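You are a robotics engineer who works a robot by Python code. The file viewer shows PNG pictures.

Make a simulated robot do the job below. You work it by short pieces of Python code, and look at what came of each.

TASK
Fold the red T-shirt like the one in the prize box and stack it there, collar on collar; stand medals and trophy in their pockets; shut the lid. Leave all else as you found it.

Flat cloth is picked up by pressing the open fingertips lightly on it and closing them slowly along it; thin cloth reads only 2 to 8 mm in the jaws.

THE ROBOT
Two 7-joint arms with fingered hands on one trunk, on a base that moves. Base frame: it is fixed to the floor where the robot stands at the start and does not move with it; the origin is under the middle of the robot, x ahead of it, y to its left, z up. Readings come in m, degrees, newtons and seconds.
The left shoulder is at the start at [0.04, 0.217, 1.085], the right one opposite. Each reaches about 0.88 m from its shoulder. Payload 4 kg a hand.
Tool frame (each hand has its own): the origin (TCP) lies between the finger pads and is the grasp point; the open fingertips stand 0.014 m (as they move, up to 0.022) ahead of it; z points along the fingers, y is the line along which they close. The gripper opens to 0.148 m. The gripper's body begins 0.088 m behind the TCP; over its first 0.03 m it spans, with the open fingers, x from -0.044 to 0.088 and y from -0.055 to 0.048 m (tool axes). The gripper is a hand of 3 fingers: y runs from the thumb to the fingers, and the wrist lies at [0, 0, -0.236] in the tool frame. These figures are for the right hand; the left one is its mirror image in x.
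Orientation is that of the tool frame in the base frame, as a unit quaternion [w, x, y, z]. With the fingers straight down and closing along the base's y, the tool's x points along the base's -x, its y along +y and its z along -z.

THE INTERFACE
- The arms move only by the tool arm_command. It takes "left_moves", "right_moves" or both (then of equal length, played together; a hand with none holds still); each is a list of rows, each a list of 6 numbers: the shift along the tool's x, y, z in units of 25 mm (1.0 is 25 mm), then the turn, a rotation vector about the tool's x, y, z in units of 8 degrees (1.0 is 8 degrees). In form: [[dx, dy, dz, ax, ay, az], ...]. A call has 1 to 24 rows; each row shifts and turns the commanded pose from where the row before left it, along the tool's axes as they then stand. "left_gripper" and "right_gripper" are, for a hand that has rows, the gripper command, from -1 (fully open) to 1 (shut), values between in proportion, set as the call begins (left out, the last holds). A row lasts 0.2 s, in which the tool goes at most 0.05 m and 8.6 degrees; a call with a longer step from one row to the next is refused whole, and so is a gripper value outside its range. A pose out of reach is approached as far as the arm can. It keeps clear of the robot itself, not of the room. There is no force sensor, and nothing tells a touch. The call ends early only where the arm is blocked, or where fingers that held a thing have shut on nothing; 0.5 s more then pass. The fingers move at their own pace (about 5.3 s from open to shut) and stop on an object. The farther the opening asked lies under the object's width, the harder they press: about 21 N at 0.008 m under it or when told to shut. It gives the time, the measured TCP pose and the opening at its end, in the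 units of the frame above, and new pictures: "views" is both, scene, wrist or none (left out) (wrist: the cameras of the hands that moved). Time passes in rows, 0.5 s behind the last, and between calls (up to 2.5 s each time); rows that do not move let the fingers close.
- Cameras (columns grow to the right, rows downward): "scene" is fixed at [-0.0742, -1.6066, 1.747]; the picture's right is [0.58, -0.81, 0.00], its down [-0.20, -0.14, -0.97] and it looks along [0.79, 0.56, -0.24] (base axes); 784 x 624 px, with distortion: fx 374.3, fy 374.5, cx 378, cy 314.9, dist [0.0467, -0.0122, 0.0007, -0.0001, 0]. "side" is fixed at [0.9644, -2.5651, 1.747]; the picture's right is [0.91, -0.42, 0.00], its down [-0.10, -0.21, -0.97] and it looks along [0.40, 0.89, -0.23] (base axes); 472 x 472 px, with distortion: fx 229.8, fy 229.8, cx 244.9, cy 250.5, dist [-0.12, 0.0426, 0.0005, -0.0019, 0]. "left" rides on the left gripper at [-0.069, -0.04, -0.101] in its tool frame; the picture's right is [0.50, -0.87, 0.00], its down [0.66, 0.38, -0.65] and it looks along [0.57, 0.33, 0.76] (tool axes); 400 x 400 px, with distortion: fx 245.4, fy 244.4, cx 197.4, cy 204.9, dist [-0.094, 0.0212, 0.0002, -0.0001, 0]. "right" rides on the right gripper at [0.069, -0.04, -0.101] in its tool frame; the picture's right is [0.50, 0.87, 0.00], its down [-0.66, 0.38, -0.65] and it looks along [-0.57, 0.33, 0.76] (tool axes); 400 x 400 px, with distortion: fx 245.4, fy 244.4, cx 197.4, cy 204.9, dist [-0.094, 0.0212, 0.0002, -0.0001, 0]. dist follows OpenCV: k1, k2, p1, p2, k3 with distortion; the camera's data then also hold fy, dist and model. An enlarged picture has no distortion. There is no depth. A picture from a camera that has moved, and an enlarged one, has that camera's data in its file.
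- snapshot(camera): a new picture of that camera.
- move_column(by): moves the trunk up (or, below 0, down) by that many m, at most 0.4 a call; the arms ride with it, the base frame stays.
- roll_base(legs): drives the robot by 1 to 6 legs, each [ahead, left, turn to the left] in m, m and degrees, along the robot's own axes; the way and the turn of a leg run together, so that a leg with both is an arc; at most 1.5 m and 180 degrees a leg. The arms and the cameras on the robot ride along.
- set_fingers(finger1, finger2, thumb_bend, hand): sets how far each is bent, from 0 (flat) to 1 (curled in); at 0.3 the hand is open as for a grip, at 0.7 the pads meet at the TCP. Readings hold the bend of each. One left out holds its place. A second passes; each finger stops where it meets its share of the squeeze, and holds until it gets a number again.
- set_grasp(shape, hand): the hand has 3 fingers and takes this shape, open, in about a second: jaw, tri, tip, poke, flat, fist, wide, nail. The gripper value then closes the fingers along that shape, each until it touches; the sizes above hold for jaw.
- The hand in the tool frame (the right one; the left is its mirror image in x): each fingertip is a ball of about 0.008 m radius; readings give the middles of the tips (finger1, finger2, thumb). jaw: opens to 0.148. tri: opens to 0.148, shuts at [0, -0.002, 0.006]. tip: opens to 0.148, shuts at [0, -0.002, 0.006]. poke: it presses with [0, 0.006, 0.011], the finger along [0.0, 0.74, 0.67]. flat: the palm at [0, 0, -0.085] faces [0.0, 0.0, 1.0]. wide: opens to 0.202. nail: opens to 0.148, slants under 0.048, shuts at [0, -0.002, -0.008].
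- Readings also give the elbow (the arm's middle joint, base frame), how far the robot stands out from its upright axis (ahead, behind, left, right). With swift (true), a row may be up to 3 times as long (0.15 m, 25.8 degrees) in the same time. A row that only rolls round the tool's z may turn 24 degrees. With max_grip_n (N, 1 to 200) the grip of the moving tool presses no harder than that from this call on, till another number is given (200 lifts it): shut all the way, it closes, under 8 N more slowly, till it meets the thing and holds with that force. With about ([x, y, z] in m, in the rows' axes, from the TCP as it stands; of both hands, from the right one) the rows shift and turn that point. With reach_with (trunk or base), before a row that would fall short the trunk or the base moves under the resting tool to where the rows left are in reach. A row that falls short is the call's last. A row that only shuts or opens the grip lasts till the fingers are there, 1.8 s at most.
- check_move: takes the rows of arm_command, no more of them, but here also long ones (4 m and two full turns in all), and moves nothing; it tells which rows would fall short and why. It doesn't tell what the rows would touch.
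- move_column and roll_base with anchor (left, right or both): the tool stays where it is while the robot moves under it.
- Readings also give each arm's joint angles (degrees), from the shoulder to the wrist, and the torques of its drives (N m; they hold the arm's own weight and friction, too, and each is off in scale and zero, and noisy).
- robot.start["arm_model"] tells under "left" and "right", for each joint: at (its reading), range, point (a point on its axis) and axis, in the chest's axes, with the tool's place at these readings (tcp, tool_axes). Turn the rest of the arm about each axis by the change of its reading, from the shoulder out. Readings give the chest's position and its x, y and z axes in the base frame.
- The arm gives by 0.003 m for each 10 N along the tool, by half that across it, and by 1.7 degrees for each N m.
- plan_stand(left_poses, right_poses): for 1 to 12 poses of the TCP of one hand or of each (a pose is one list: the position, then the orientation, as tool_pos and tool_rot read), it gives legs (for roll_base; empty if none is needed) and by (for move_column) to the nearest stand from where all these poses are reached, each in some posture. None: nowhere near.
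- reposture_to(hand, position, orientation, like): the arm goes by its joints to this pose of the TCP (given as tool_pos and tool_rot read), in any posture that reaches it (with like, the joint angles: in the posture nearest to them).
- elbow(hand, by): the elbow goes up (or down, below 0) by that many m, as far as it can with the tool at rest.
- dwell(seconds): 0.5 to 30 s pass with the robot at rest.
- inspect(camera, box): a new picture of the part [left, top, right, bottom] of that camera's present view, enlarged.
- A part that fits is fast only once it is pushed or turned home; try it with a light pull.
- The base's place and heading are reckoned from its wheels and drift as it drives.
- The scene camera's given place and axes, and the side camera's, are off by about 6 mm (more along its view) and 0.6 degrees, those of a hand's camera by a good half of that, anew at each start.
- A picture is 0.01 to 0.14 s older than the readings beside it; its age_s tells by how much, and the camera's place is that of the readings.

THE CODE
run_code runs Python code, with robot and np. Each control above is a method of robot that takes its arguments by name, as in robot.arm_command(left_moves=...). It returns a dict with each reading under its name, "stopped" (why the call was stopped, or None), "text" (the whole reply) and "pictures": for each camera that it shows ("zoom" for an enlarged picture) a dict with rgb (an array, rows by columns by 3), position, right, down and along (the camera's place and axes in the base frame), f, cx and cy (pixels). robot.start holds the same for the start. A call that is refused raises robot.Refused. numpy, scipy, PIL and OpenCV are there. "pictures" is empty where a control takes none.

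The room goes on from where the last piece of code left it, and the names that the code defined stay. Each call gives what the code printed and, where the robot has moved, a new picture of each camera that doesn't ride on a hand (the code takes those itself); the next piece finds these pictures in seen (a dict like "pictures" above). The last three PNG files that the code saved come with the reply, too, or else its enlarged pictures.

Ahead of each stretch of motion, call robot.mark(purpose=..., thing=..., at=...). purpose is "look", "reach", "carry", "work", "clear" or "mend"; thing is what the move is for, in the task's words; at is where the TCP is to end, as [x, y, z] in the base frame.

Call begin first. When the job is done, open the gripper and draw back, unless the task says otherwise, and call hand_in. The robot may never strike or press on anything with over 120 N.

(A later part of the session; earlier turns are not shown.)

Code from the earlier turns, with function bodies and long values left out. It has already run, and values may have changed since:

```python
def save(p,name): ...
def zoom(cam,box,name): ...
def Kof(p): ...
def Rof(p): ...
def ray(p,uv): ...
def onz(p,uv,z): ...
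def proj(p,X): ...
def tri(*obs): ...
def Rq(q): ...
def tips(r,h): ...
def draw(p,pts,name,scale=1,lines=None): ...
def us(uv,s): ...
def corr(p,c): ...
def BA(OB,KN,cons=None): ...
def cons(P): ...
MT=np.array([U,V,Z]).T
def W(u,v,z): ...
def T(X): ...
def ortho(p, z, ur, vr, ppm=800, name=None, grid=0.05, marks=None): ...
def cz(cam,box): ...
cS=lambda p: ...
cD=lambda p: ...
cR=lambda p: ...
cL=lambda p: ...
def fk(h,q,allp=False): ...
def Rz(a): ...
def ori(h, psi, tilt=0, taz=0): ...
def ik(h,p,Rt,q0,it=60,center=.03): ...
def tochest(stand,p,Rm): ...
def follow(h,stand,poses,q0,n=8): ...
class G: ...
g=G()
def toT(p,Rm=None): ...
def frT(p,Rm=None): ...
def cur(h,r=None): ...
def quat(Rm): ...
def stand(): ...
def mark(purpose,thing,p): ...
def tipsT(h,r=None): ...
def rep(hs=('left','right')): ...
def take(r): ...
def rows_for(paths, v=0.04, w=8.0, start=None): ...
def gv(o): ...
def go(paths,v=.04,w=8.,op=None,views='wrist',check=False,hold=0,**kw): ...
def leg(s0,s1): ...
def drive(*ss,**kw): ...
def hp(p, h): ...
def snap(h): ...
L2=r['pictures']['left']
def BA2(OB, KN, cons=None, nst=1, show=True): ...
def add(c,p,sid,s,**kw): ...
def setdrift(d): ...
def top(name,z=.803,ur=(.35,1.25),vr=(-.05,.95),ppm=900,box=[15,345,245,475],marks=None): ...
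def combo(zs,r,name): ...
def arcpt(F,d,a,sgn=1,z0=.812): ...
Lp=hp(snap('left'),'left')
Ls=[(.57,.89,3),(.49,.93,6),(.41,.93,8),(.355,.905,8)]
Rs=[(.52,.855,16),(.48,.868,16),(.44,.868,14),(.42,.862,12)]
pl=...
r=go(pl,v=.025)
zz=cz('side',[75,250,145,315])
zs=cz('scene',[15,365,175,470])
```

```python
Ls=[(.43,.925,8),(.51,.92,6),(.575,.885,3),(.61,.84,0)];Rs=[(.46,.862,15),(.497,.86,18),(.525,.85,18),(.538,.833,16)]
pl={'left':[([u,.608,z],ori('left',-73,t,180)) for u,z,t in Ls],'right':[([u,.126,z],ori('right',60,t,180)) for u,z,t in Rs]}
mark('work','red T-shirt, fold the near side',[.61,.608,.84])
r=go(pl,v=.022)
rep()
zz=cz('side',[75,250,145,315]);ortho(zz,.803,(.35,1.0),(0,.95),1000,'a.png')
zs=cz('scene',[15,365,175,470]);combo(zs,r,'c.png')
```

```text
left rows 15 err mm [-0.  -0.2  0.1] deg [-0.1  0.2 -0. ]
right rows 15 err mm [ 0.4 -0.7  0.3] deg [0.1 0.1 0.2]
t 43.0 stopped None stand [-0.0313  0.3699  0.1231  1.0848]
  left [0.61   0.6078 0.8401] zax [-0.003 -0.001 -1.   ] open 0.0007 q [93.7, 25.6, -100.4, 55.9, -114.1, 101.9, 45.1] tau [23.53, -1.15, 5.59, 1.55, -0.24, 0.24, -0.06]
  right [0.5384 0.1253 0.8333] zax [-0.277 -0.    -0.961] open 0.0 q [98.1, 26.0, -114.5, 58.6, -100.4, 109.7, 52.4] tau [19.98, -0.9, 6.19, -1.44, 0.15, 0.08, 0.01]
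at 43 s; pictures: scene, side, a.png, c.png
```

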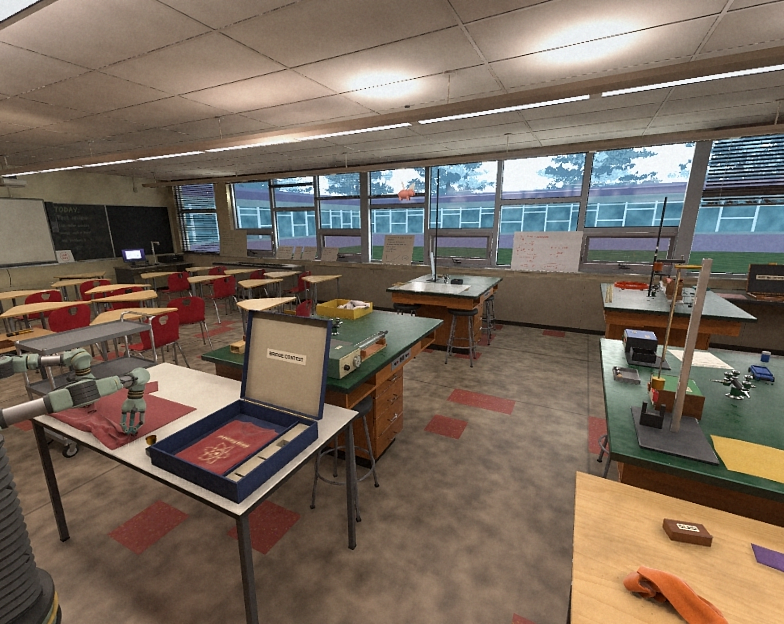

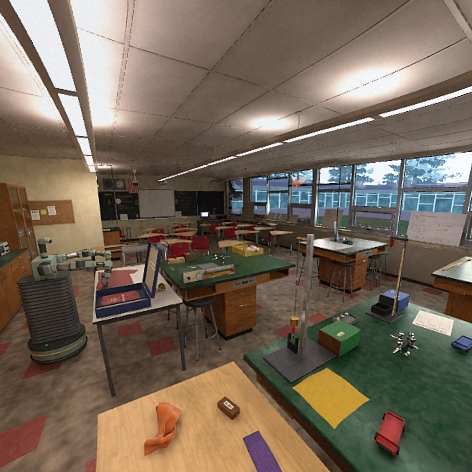

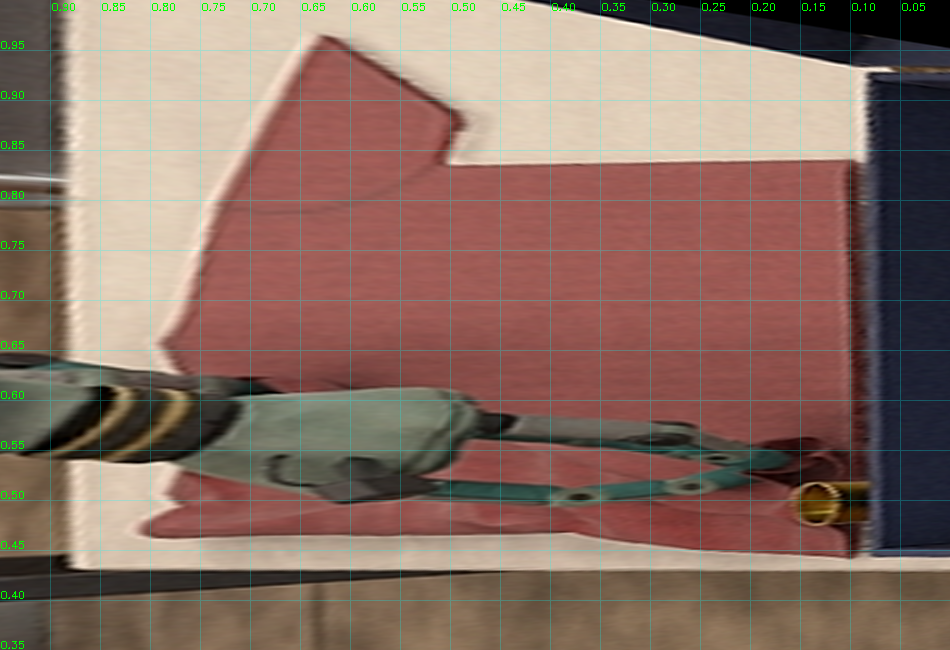

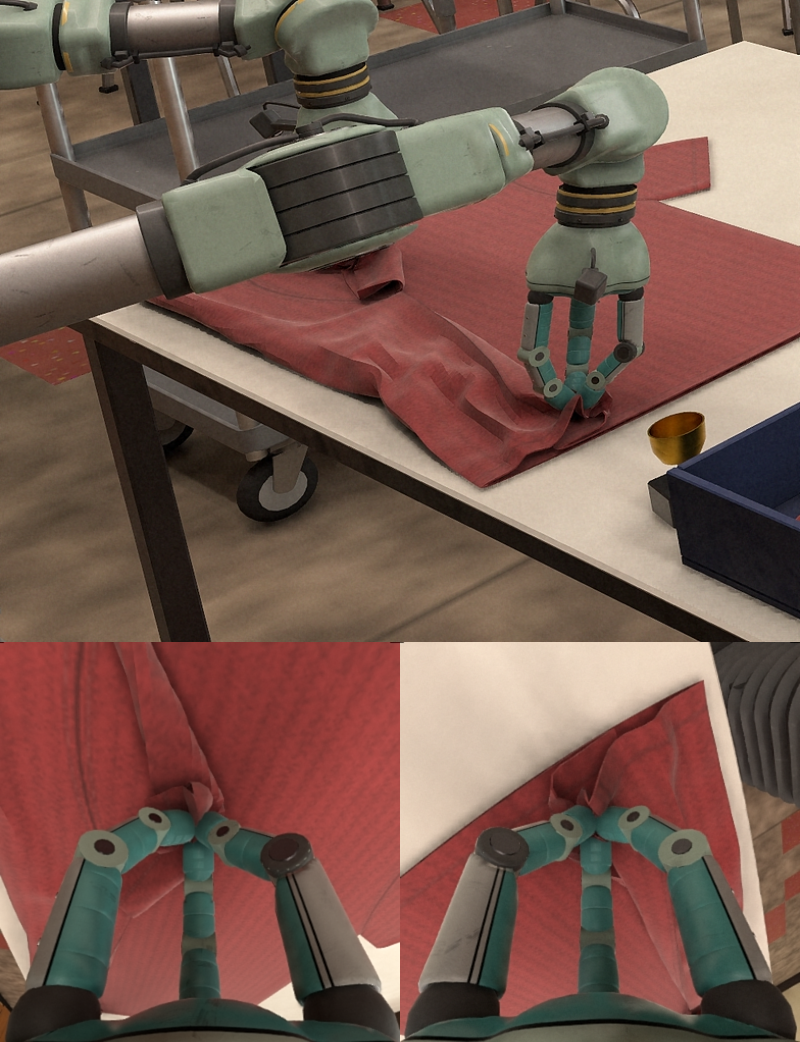

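```python
mark('work','red T-shirt, fold the near side',[.553,.121,.83])
r=go({'left':[([.607,.61,.833],None)],'right':[([.553,.121,.83],None)]},v=.008,views='none')
mark('clear','red T-shirt',[.56,.125,.93])
r=go({'left':[([.607,.61,.835],None)],'right':[([.553,.121,.832],None)]},op={'left':.044,'right':.044},hold=6,views='none')
r=go({'left':[([.607,.61,.87],None),([.60,.61,.95],ori('left',-50))],'right':[([.555,.121,.87],ori('right',60,10,180)),([.57,.125,.95],ori('right',40))]},v=[.015,.03])
rep()
zz=cz('side',[75,250,145,315]);ortho(zz,.803,(.35,1.0),(0,.95),1000,'a.png')
zs=cz('scene',[15,365,175,470]);combo(zs,r,'c.png')
```

```text
left rows 3 err mm [ 0.8 -0.3  0.2] deg [ 0.  0. -0.]
right rows 3 err mm [ 0.3 -0.9  0.6] deg [0.1 0.1 0.2]
left rows 7 err mm [ 1.1  0.1 -0.3] deg [ 0.  0. -0.]
right rows 7 err mm [ 0.3 -0.6  0.3] deg [-0.  -0.1  0.2]
left rows 6 err mm [-0.  -0.8  0.3] deg [ 0.1 -0.   0.3]
right rows 6 err mm [-0.2 -0.8  0.7] deg [-0.3 -0.   0.4]
t 48.2 stopped None stand [-0.0313  0.3699  0.1231  1.0848]
  left [0.6    0.6092 0.9503] zax [ 0.     0.002 -1.   ] open 0.0462 q [104.7, 26.1, -101.1, 56.8, -114.4, 114.1, 62.6] tau [23.37, -1.43, 5.52, 0.9, -0.1, 0.2, -0.03]
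  right [0.5698 0.1242 0.9507] zax [ 0.    -0.006 -1.   ] open 0.043 q [110.2, 30.9, -109.6, 68.7, -105.2, 106.8, 80.1] tau [18.8, -2.25, 6.7, -1.56, 0.18, 0.04, -0.08]
at 48 s; pictures: scene, side, a.png, c.png
```

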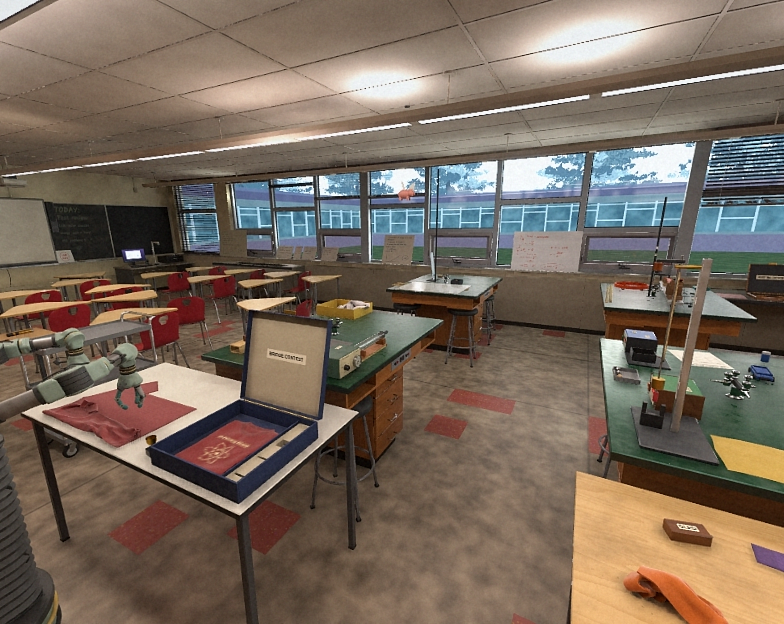

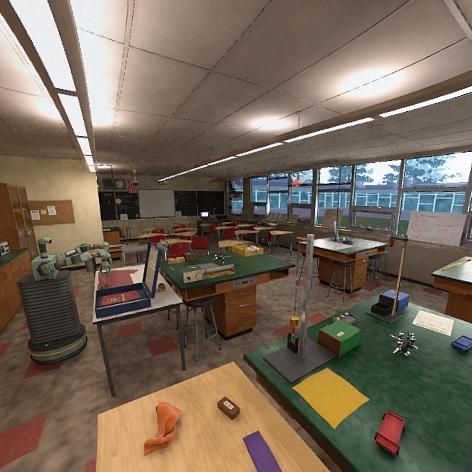

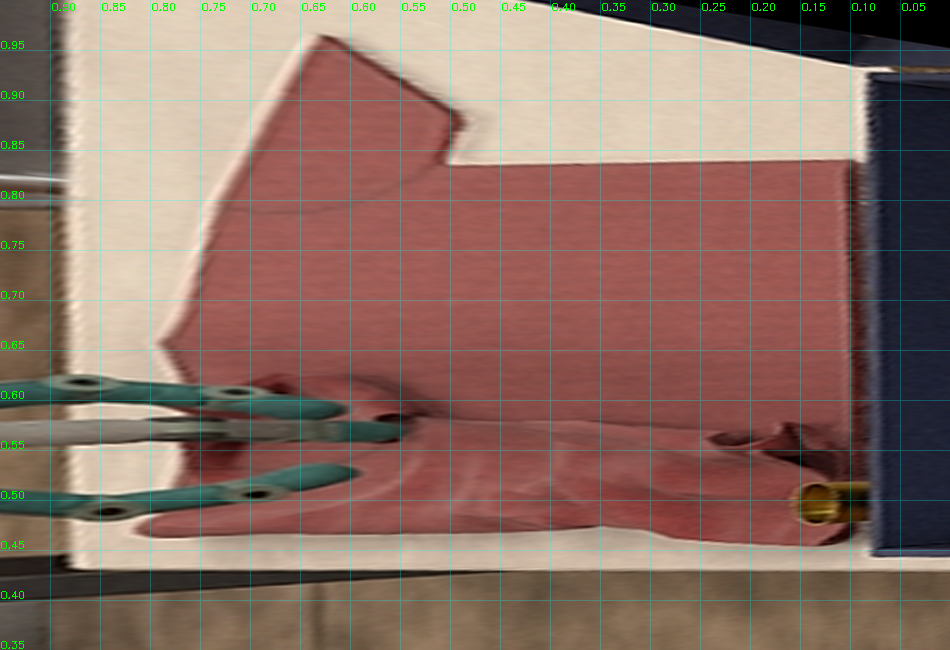

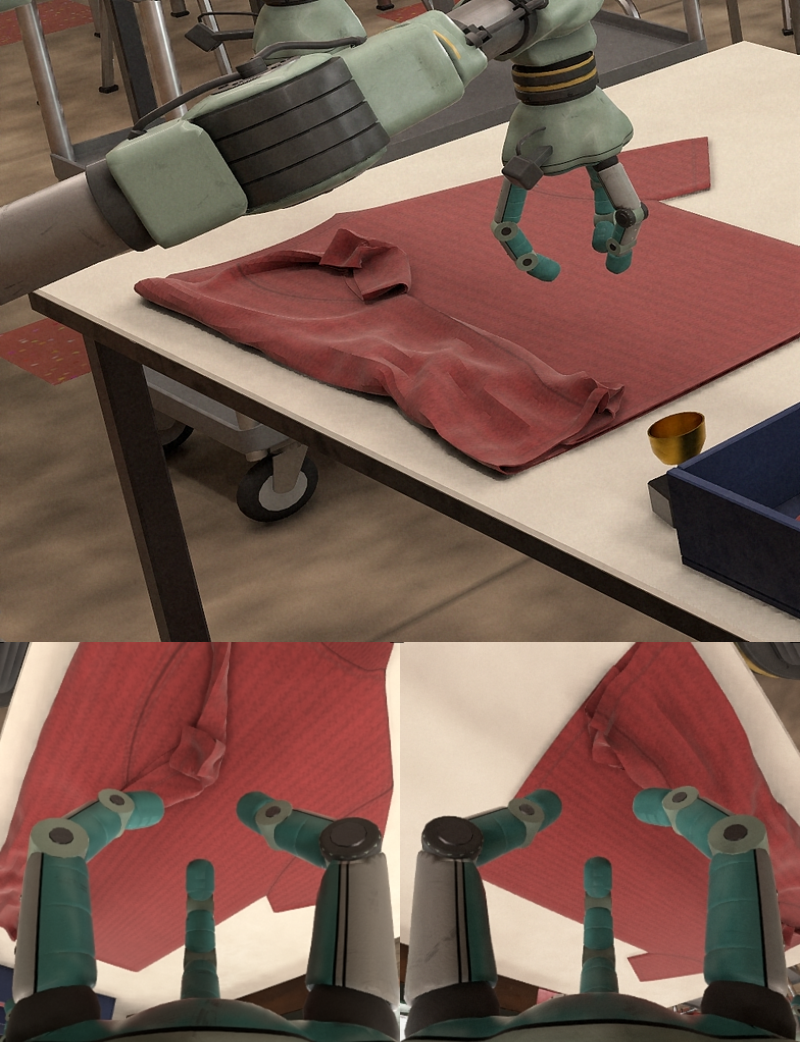

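```python
draw(cz('scene',[40,385,115,445]),None,'a.png',1.3)
draw(cz('left',[100,10,290,200]),None,'b.png',2)
zs=top('c.png',ur=(.35,1.05),ppm=1000)
st2=(.18,.37,-6,1.06)
for tl in (8,14,20):
    print(tl)
    follow('left',st2,[([.70,.61,.95],ori('left',-20)),([.92,.61,.825],ori('left',13,tl,13)),([.73,.61,.92],ori('left',13,10,13)),([.57,.61,.84],ori('left',13,30,13))],g.r['left_joint angles'],n=4)
follow('right',st2,[([.70,.13,.95],ori('right',20)),([.815,.13,.82],ori('right',0,0,0)),([.73,.13,.86],ori('right',0,15,0)),([.64,.13,.84],ori('right',0,30,0))],g.r['right_joint angles'],n=4)
```

```text
8
left [0.7  0.61 0.95] [ 114.   49. -104.   96. -111.  114.  114.] err 0.000 0.0 worst 0.000 elbow [0.51 0.81 1.16]
left [0.92  0.61  0.825] [  90.   11. -102.    8. -110.   97.  106.] err 0.003 0.3 worst 0.003 elbow [0.6  0.59 1.06]
left [0.73 0.61 0.92] [  88.   -2. -147.    2. -155.  164.  -19.] err 0.073 97.0 worst 0.379 elbow [0.6  0.52 1.03]
left [0.57 0.61 0.84] [ 101.   11. -147.   10. -164.  164. -103.] err 0.321 166.2 worst 0.321 elbow [0.6 0.6 1.1]
14
left [0.7  0.61 0.95] [ 114.   49. -104.   96. -111.  114.  114.] err 0.000 0.0 worst 0.000 elbow [0.51 0.81 1.16]
left [0.92  0.61  0.825] [  92.   24. -100.   40. -116.   89.  129.] err 0.000 0.0 worst 0.000 elbow [0.59 0.67 1.07]
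left [0.73 0.61 0.92] [ 105.   50.  -96.  101. -124.  110.  154.] err 0.000 0.0 worst 0.000 elbow [0.51 0.82 1.13]
left [0.57 0.61 0.84] [  76.   61.  -78.  144. -164.  134.  172.] err 0.032 10.4 worst 0.032 elbow [0.47 0.86 1.02]
20
left [0.7  0.61 0.95] [ 114.   49. -104.   96. -111.  114.  114.] err 0.000 0.0 worst 0.000 elbow [0.51 0.81 1.16]
left [0.92  0.61  0.825] [  91.   30.  -97.   53. -124.   84.  141.] err 0.000 0.0 worst 0.000 elbow [0.59 0.7  1.06]
left [0.73 0.61 0.92] [ 105.   50.  -95.  101. -125.  111.  153.] err 0.000 0.0 worst 0.000 elbow [0.51 0.82 1.12]
left [0.57 0.61 0.84] [  76.   61.  -78.  144. -164.  134.  172.] err 0.032 10.4 worst 0.032 elbow [0.47 0.86 1.02]
right [0.7  0.13 0.95] [ 112.   31. -105.   84. -105.  108.  109.] err 0.000 0.0 worst 0.000 elbow [ 0.48 -0.04  1.18]
right [0.815 0.13  0.82 ] [  94.   14. -106.   42. -107.  100.  110.] err 0.000 0.0 worst 0.000 elbow [0.55 0.06 1.08]
right [0.73 0.13 0.86] [  97.   37.  -97.   97. -124.   93.  147.] err 0.000 0.0 worst 0.000 elbow [ 0.48 -0.07  1.1 ]
right [0.64 0.13 0.84] [  80.   49.  -81.  131. -157.  106.  161.] err 0.000 0.0 worst 0.000 elbow [ 0.42 -0.13  1.02]
at 48 s; pictures: a.png, b.png, c.png
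```

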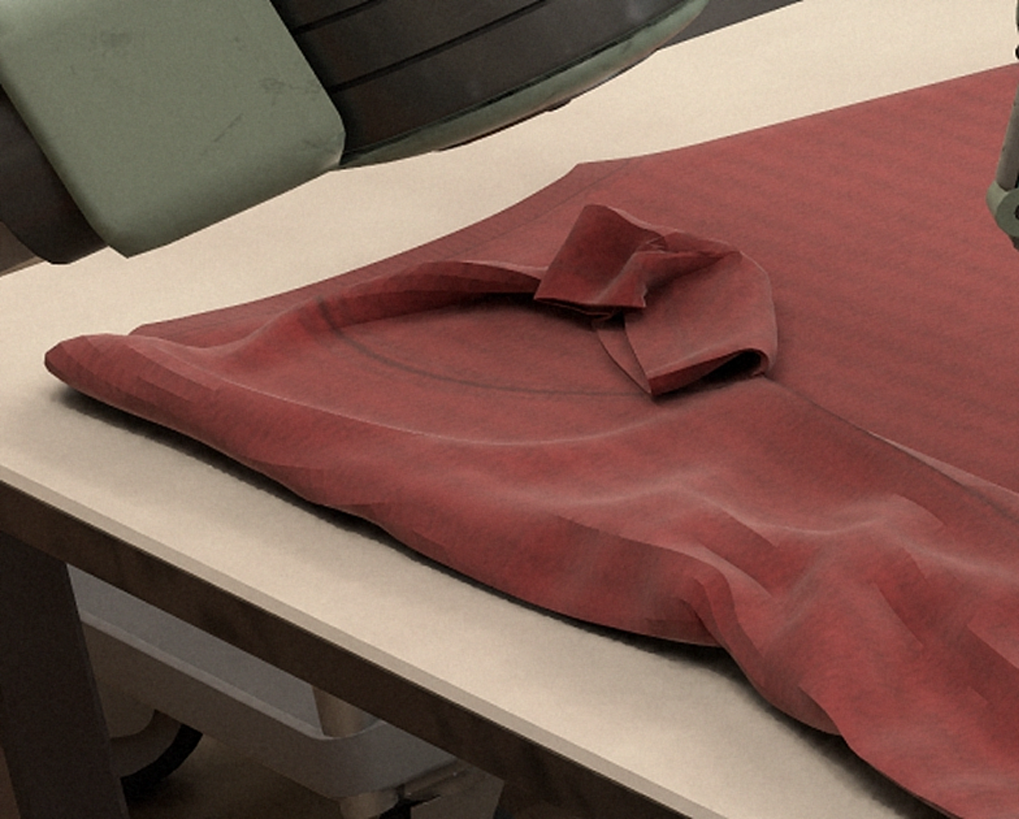

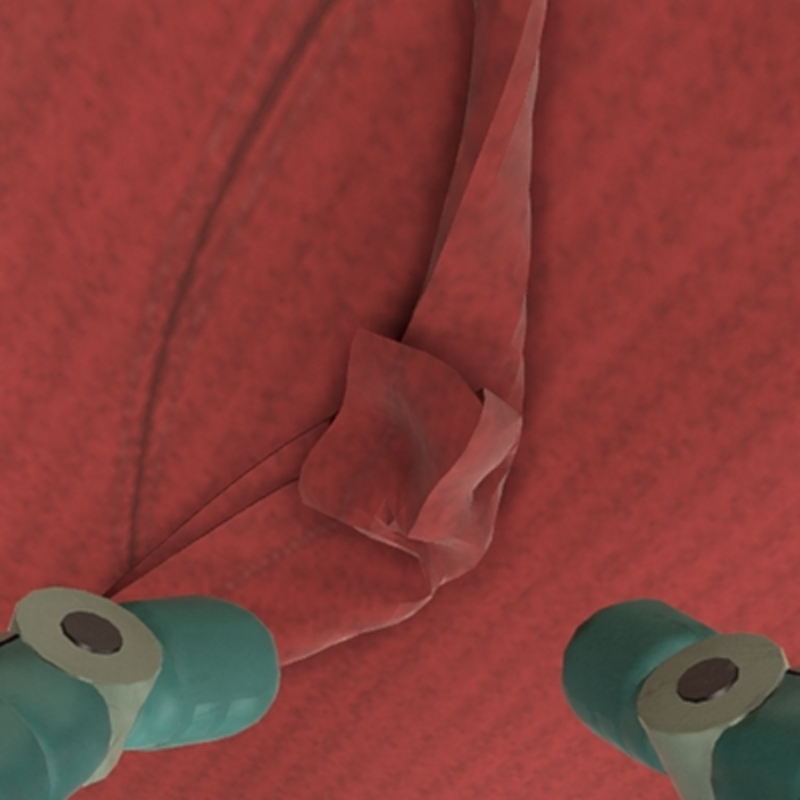

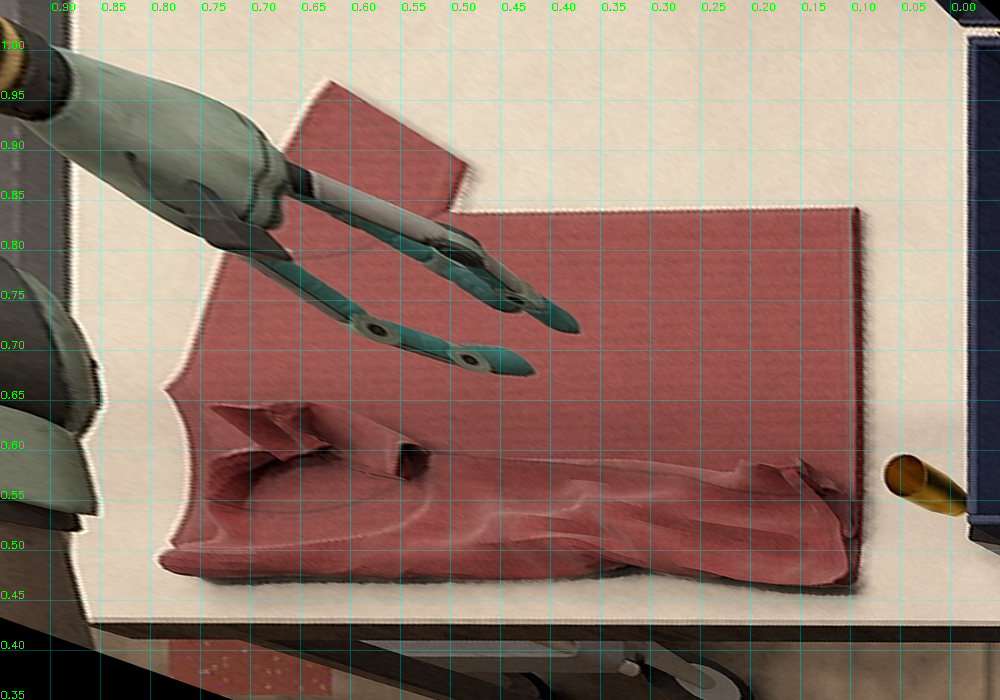

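```python
def hz(h,box): return hp(robot.inspect(camera=h,box=box)['pictures']['zoom'],h)
A_=cz('scene',[40,385,115,445]);B_=hz('left',[100,10,290,200])
for a,b in [((535,298),(362,330)),((643,305),(300,485)),((588,205),(487,390)),((740,250),(432,587))]:
    X,e=tri((A_,us(a,1.3)),(B_,us(b,2)));print(T(X),e)
for a in [(652,392),(768,362)]: print([T(onz(A_,us(a,1.3),z)) for z in (.812,.82)])
ortho(hp(snap('left'),'left'),.82,(.42,.8),(.4,.8),2000,'a.png')
ortho(hp(snap('right'),'right'),.812,(.42,.9),(0.03,.45),2000,'b.png')
```

```text
[0.5735 0.6218 0.8218] [0.001, 0.001]
[0.5873 0.5825 0.8196] [0.0026, 0.0026]
[0.5994 0.634  0.845 ] [0.0008, 0.0008]
[0.626  0.5859 0.8255] [0.0001, 0.0001]
[array([0.5623, 0.5215, 0.812 ]), array([0.555 , 0.5034, 0.82  ])]
[array([0.5946, 0.508 , 0.812 ]), array([0.587, 0.49 , 0.82 ])]
at 48 s; pictures: a.png, b.png
```

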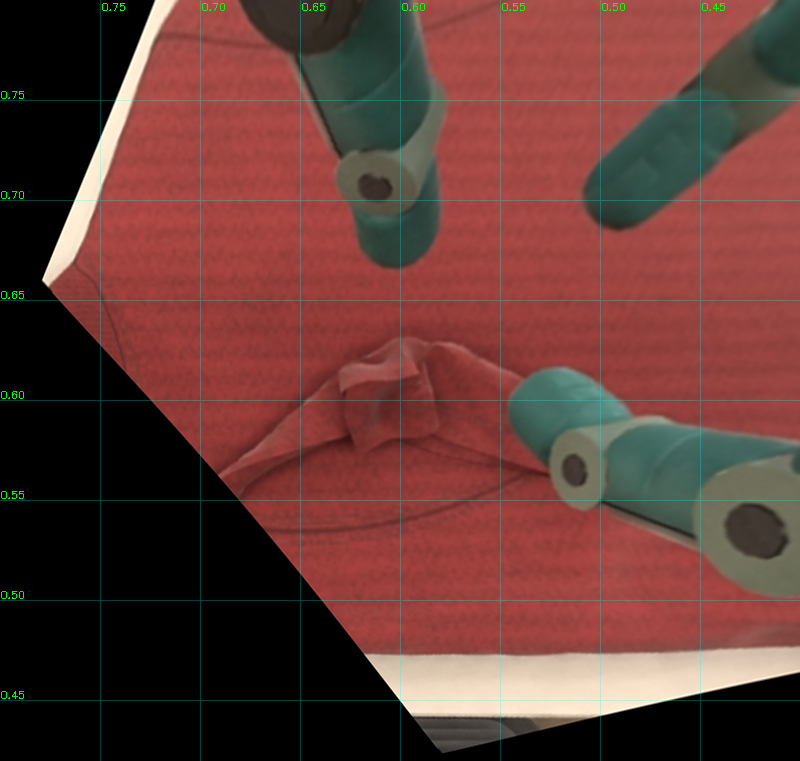

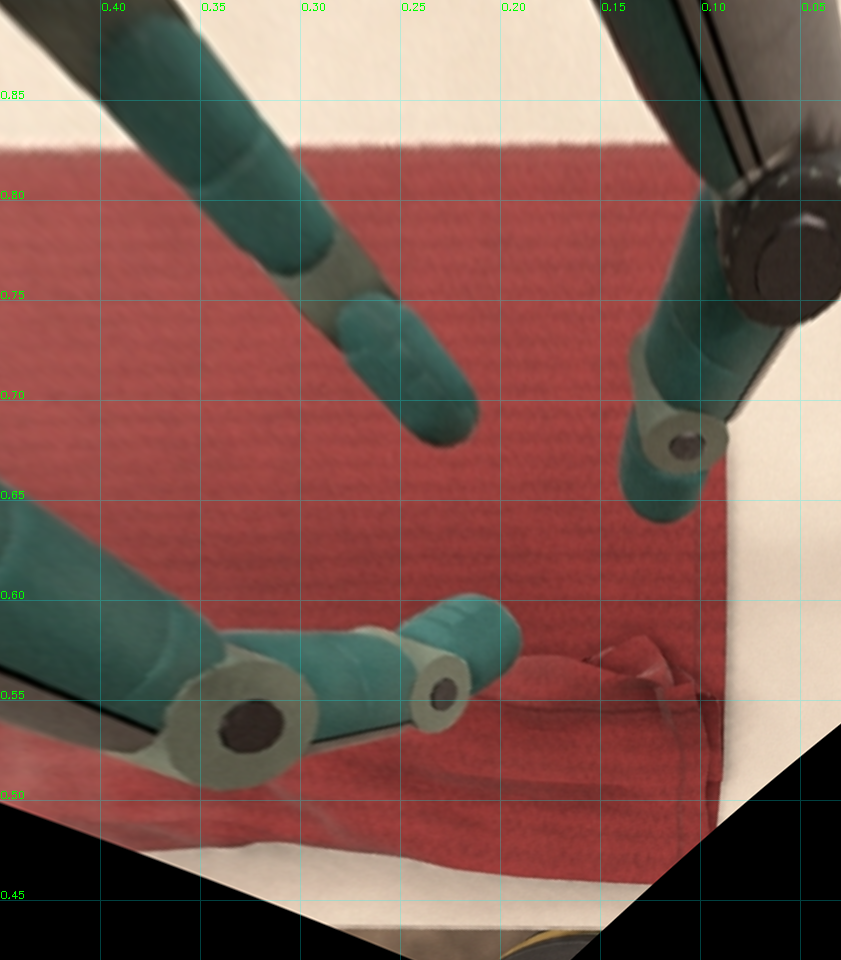

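```python
pl={'left':[([.54,.592,.875],ori('left',-5,12,0)),([.538,.591,.838],ori('left',0,15,0)),([.565,.591,.831],None),([.66,.595,.831],ori('left',0,17,0)),([.712,.597,.833],ori('left',0,20,0)),([.708,.605,.90],ori('left',8,18,8))]}
mark('work','red T-shirt, smooth the near cuff',[.712,.597,.833])
go(pl,v=[.03,.015,.015,.016,.016,.025],check=True)
r=go(pl,v=[.03,.015,.015,.016,.016,.025])
rep()
zs=top('b.png',ur=(.35,1.05),ppm=1000)
zs=cz('scene',[15,365,175,470]);combo(zs,r,'c.png')
```

```text
24 rows: every row is in reach
left fingertips at the last pose, as now bent (base frame): [[0.614, 0.661, 0.89], [0.648, 0.699, 0.905], [0.599, 0.712, 0.891]]
left rows 24 err mm [ 0.2 -0.7  0.5] deg [ 0.2 -0.2  0.2]
t 53.7 stopped None stand [-0.0313  0.3699  0.1231  1.0848]
  left [0.7082 0.6043 0.9005] zax [ 0.309  0.047 -0.95 ] open 0.043 q [93.0, 18.3, -86.6, 41.3, -129.6, 94.8, 123.1] tau [25.22, -0.65, 4.37, 2.27, -0.22, 0.19, -0.03]
  right [0.5698 0.124  0.9505] zax [ 0.    -0.006 -1.   ] open 0.043 q [110.2, 30.9, -109.6, 68.7, -105.2, 106.8, 80.1] tau [19.24, -2.58, 6.57, -1.6, 0.18, 0.04, -0.03]
at 54 s; pictures: scene, side, b.png, c.png
```

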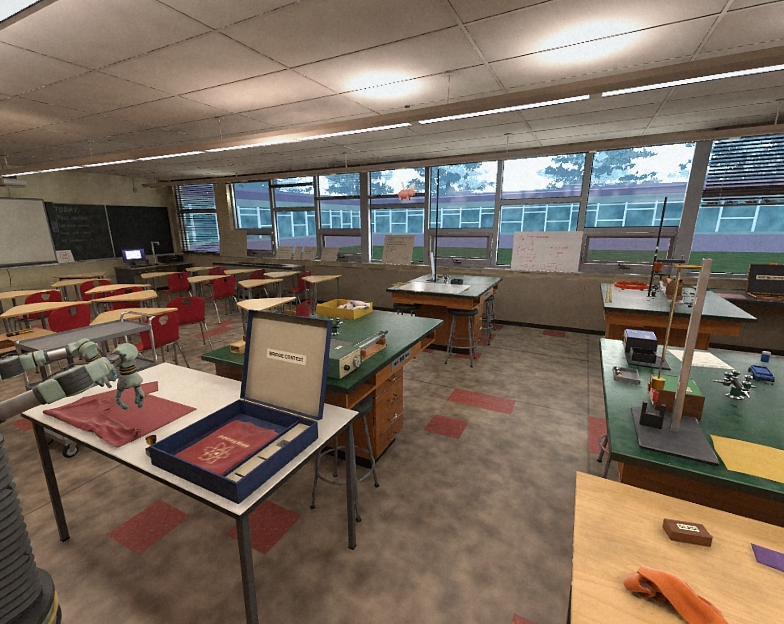

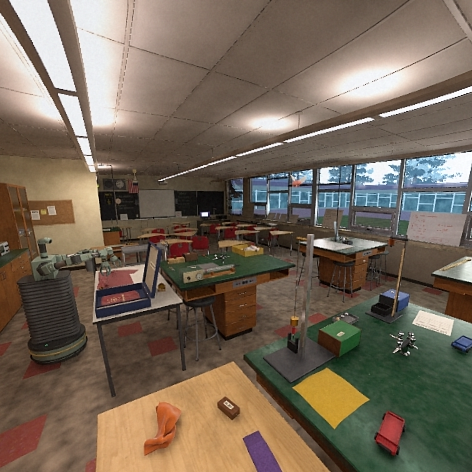

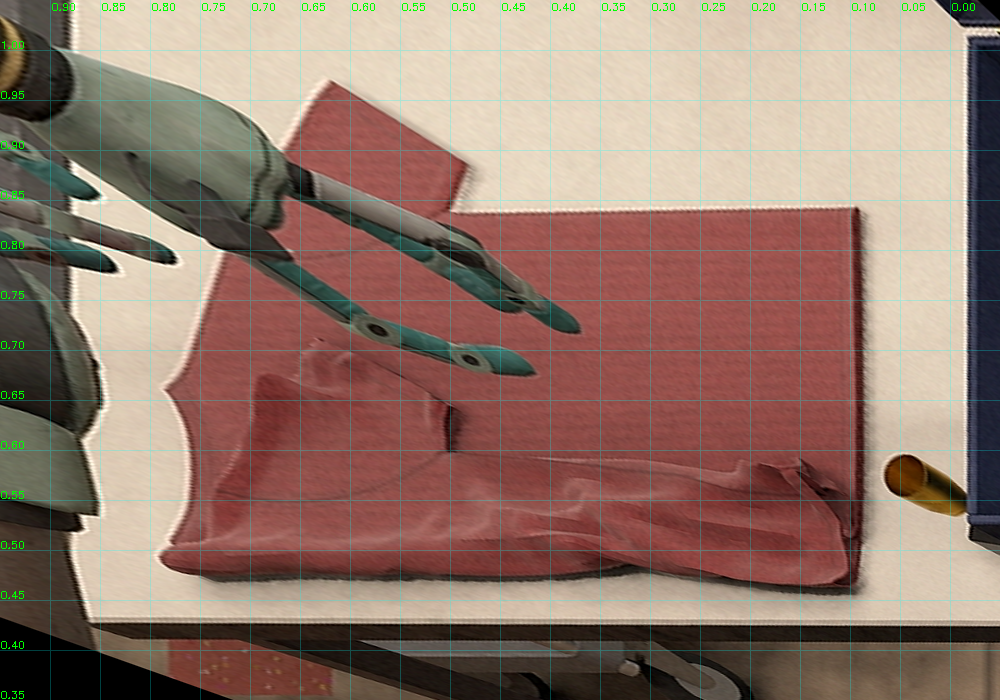

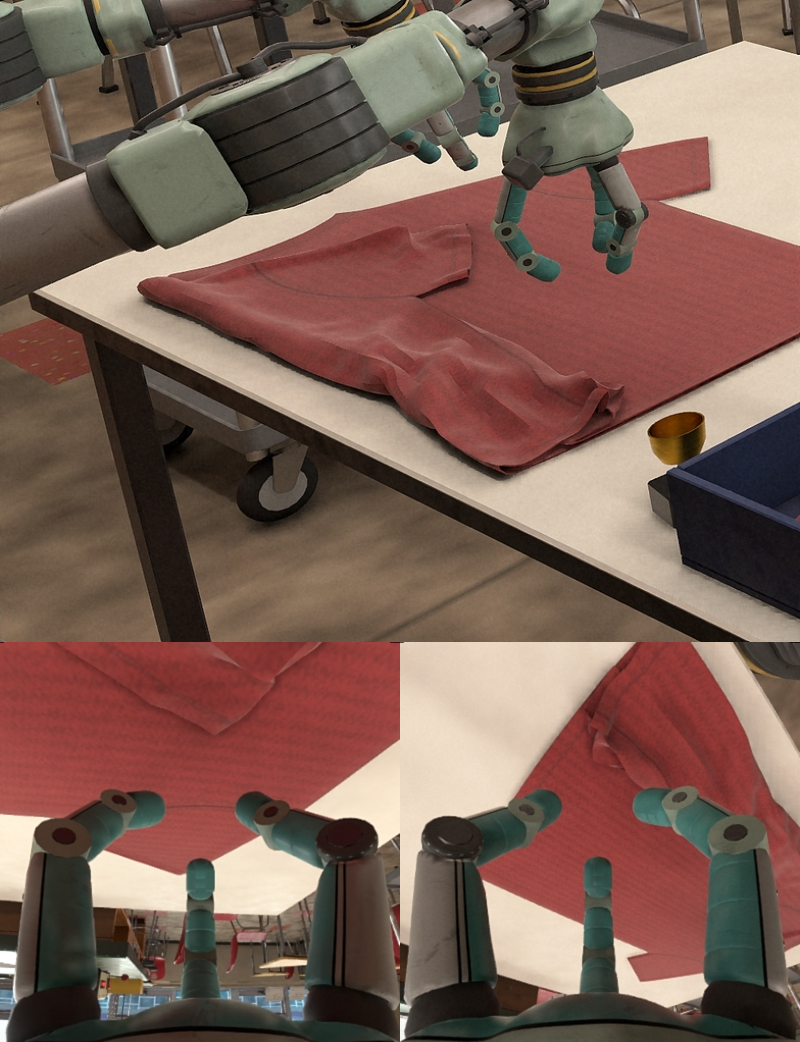

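```python
zz=cz('side',[55,270,115,330])
s=stand();M=Rz(s[2])
lines=[[W(*(M@np.array([x,y,0])+[s[0],s[1],z])) for x,y in [(.15,-.16),(.215,-.125),(.235,-.09),(.235,.09),(.215,.125)]] for z in (.96,.8)]
draw(zz,None,'a.png',2,lines)
draw(cz('scene',[0,420,80,560]),None,'b.png',1.3,lines)
draw(hp(L2,'left'),None,'c.png',2,lines)
```

```text
at 54 s; pictures: a.png, b.png, c.png
```

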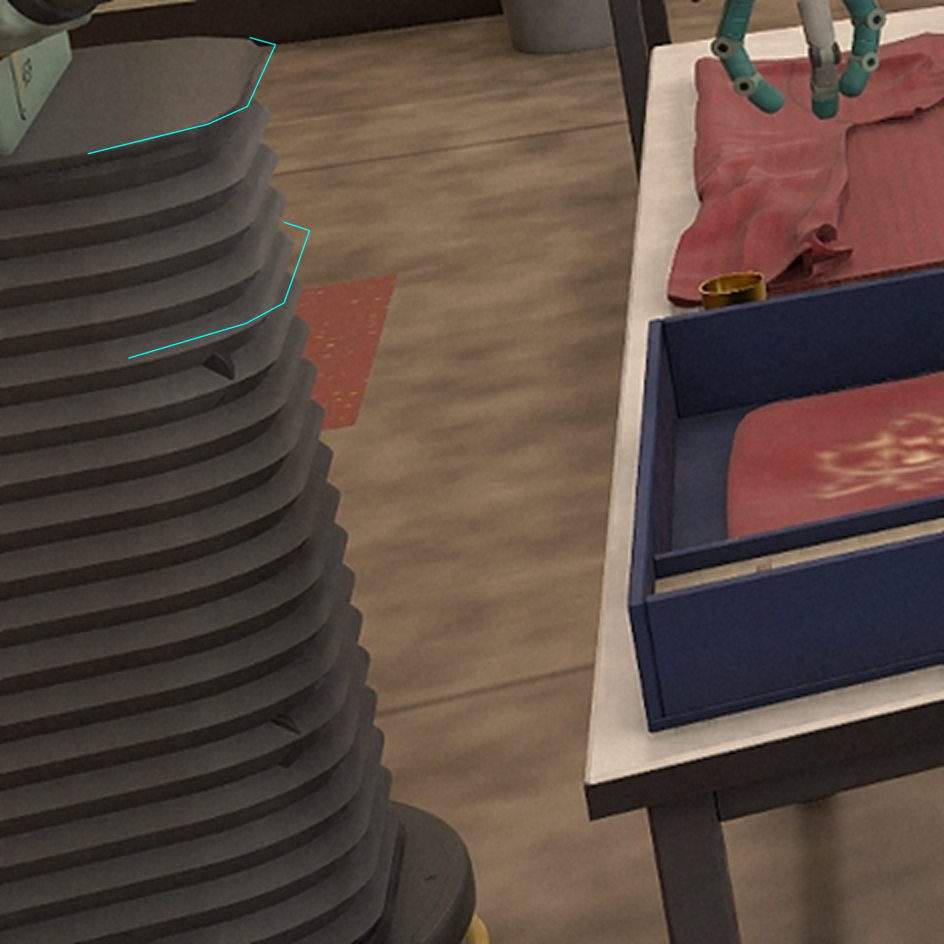

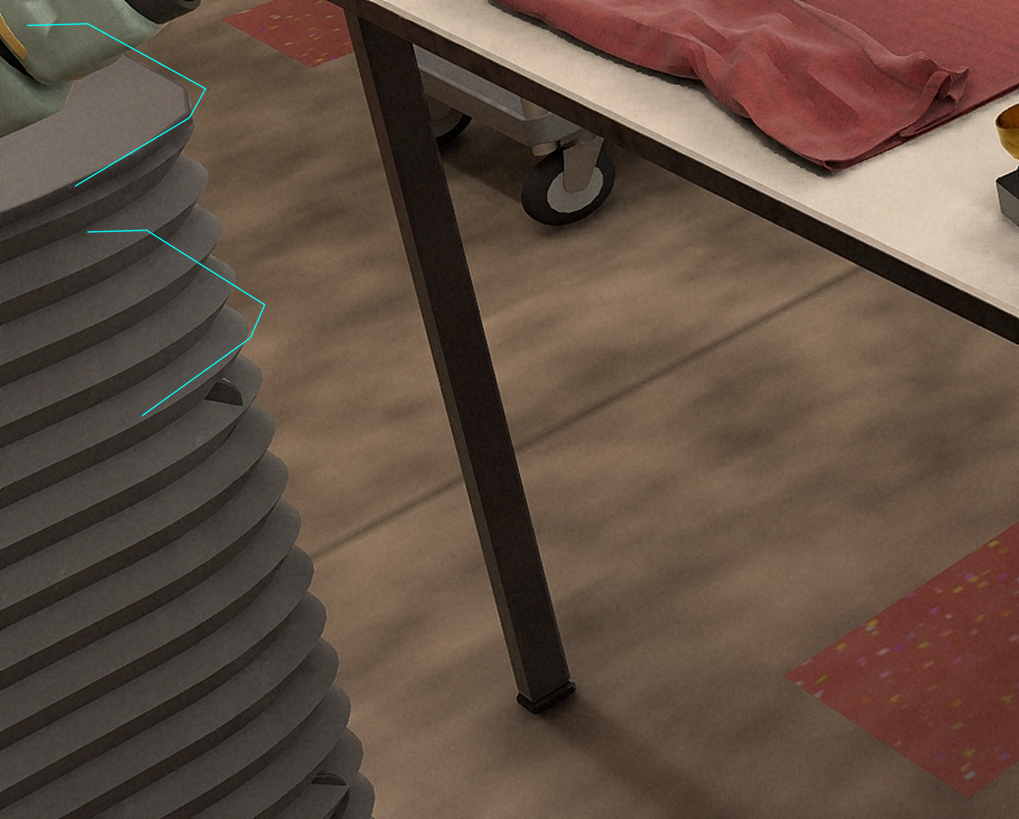

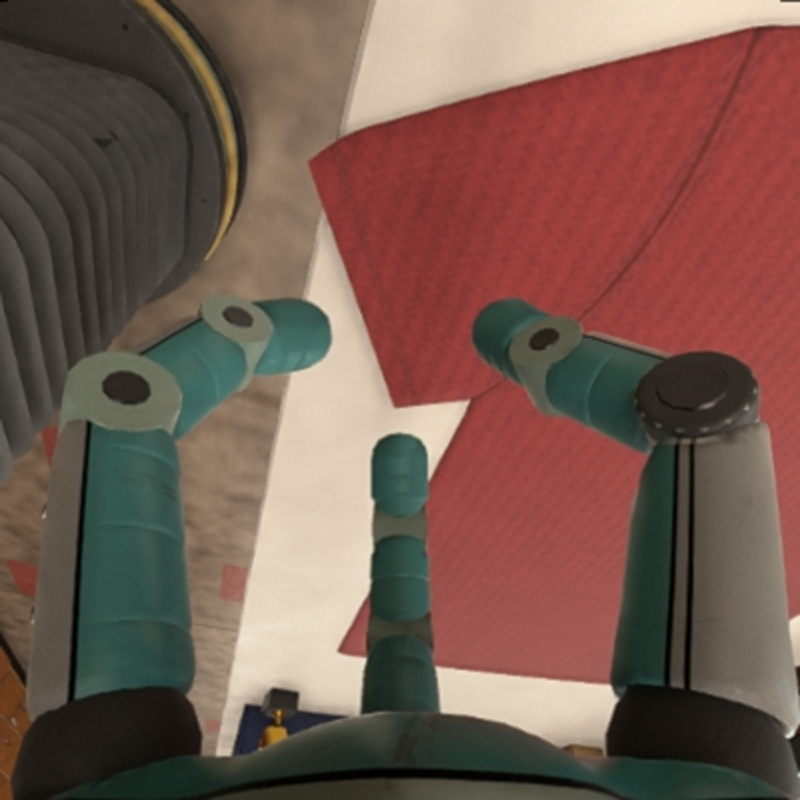

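```python
mark('reach','red T-shirt, far sleeve and hem corner',[.929,.613,.86])
r=drive((.173,.375,-6))
L4=snap('left');R4=snap('right')
zi=cz('scene',[60,345,230,455]);draw(zi,np.vstack([tipsT('right'),tipsT('left')])@MT.T,'c.png',1.3)
draw(L4,None,'a.png',2);draw(R4,None,'b.png',2)
```

```text
t 56.4 stopped None stand [ 0.1651  0.376  -6.0769  1.0848]
  left [0.9303 0.5321 0.901 ] zax [ 0.31   0.014 -0.951] open 0.043 q [93.0, 18.4, -86.7, 41.4, -129.7, 94.9, 123.2] tau [24.88, -1.44, 4.75, 2.0, -0.08, 0.01, -0.07]
  right [0.7435 0.068  0.9509] zax [-0.    -0.006 -1.   ] open 0.043 q [110.2, 30.9, -109.6, 68.8, -105.2, 106.8, 80.1] tau [19.0, -2.9, 6.62, -1.76, 0.23, 0.03, -0.11]
at 56 s; pictures: scene, side, c.png, a.png, b.png
```

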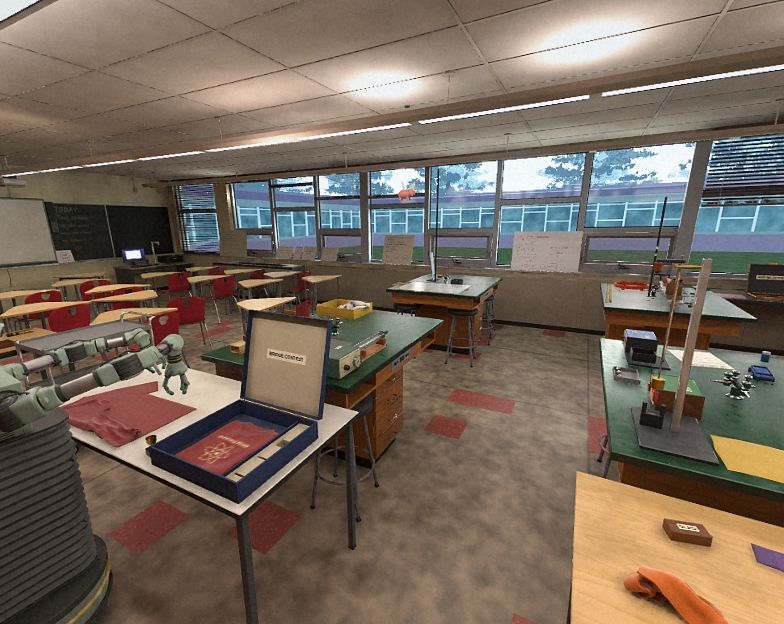

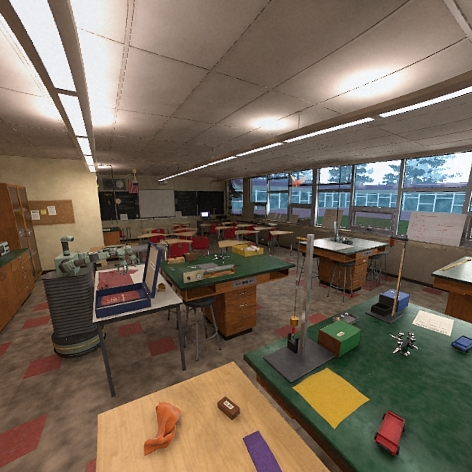

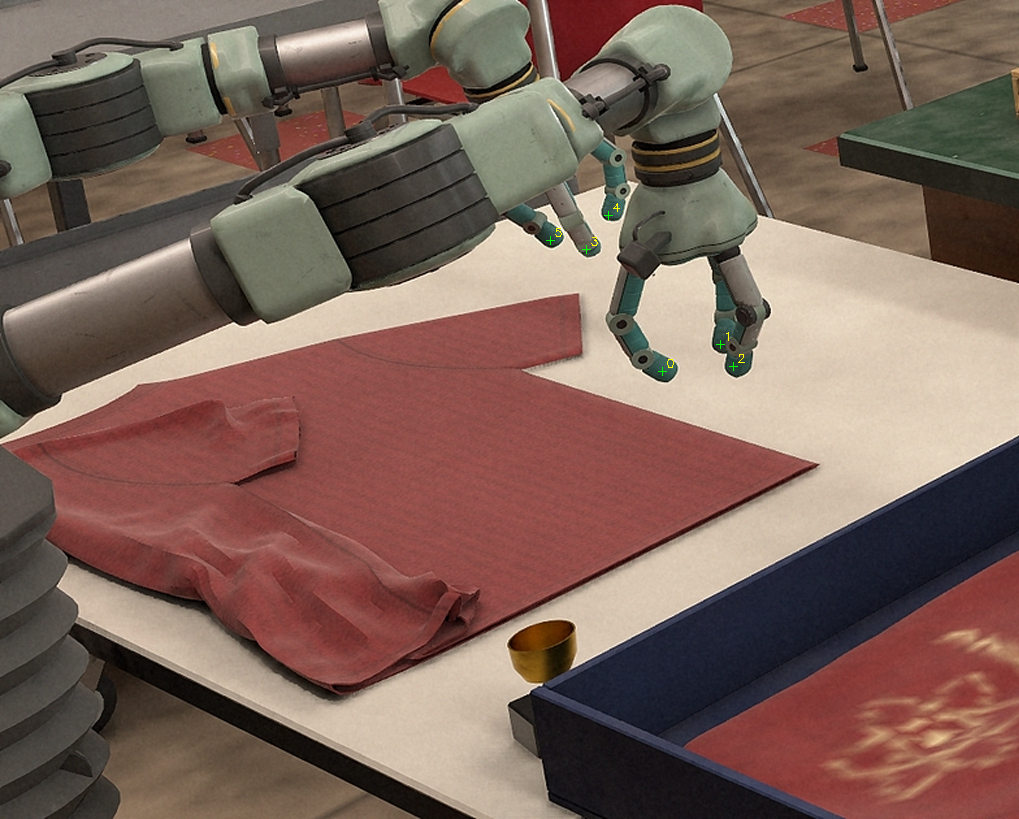

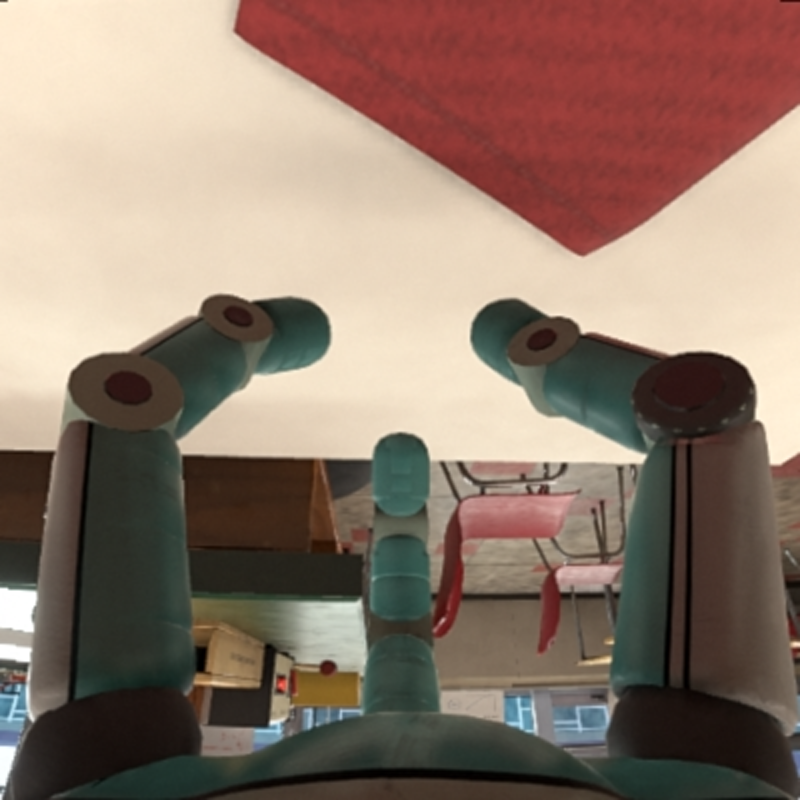

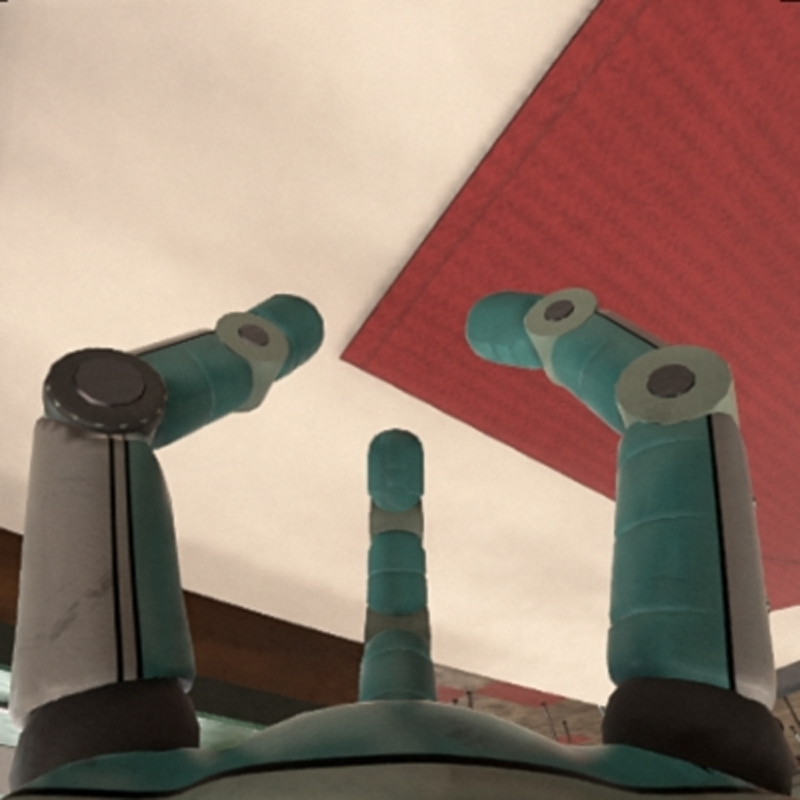

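```python
zc_=.8035
a=[T(onz(hp(L4,'left'),us((583,255),2),zc_)),T(onz(hp(L4,'left'),us((235,33),2),zc_)),T(onz(hp(R4,'right'),us((341,357),2),zc_))]
b=[T(onz(zi,us(x,1.3),zc_)) for x in [(579,294),(582,354),(819,464)]]
print(np.array(a));print(np.array(b))
gL=a[0][:2]-.04*np.array([np.cos(np.radians(13)),np.sin(np.radians(13))]);gR=a[2][:2]+[-.030,.035]
print(gL,gR)
pl={'left':[([*gL,.86],ori('left',13,18,13)),([*gL,.8215],None),([.9,.61,.865],None),([.77,.61,.93],ori('left',5,18,5)),([.66,.61,.92],ori('left',0,15,0)),([.575,.61,.845],ori('left',-5,10,0))],
'right':[([*gR,.86],ori('right',0)),([*gR,.815],None),([.805,.13,.84],None),([.76,.13,.868],ori('right',0,10)),([.69,.13,.86],ori('right',0,20)),([.64,.125,.835],ori('right',0,25))]}
go(pl,check=True)
```

```text
[[0.9663 0.617  0.8035]
 [0.884  0.4811 0.8035]
 [0.8392 0.0922 0.8035]]
[[0.9674 0.6141 0.8035]
 [0.8837 0.4786 0.8035]
 [0.842  0.091  0.8035]]
[0.9273 0.608 ] [0.8092 0.1272]
19 rows: every row is in reach
left fingertips at the last pose, as now bent (base frame): [[0.474, 0.65, 0.835], [0.517, 0.679, 0.843], [0.471, 0.702, 0.836]]
right fingertips at the last pose, as now bent (base frame): [[0.603, 0.23, 0.823], [0.647, 0.21, 0.842], [0.61, 0.179, 0.823]]
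at 56 s; pictures: scene, side
```

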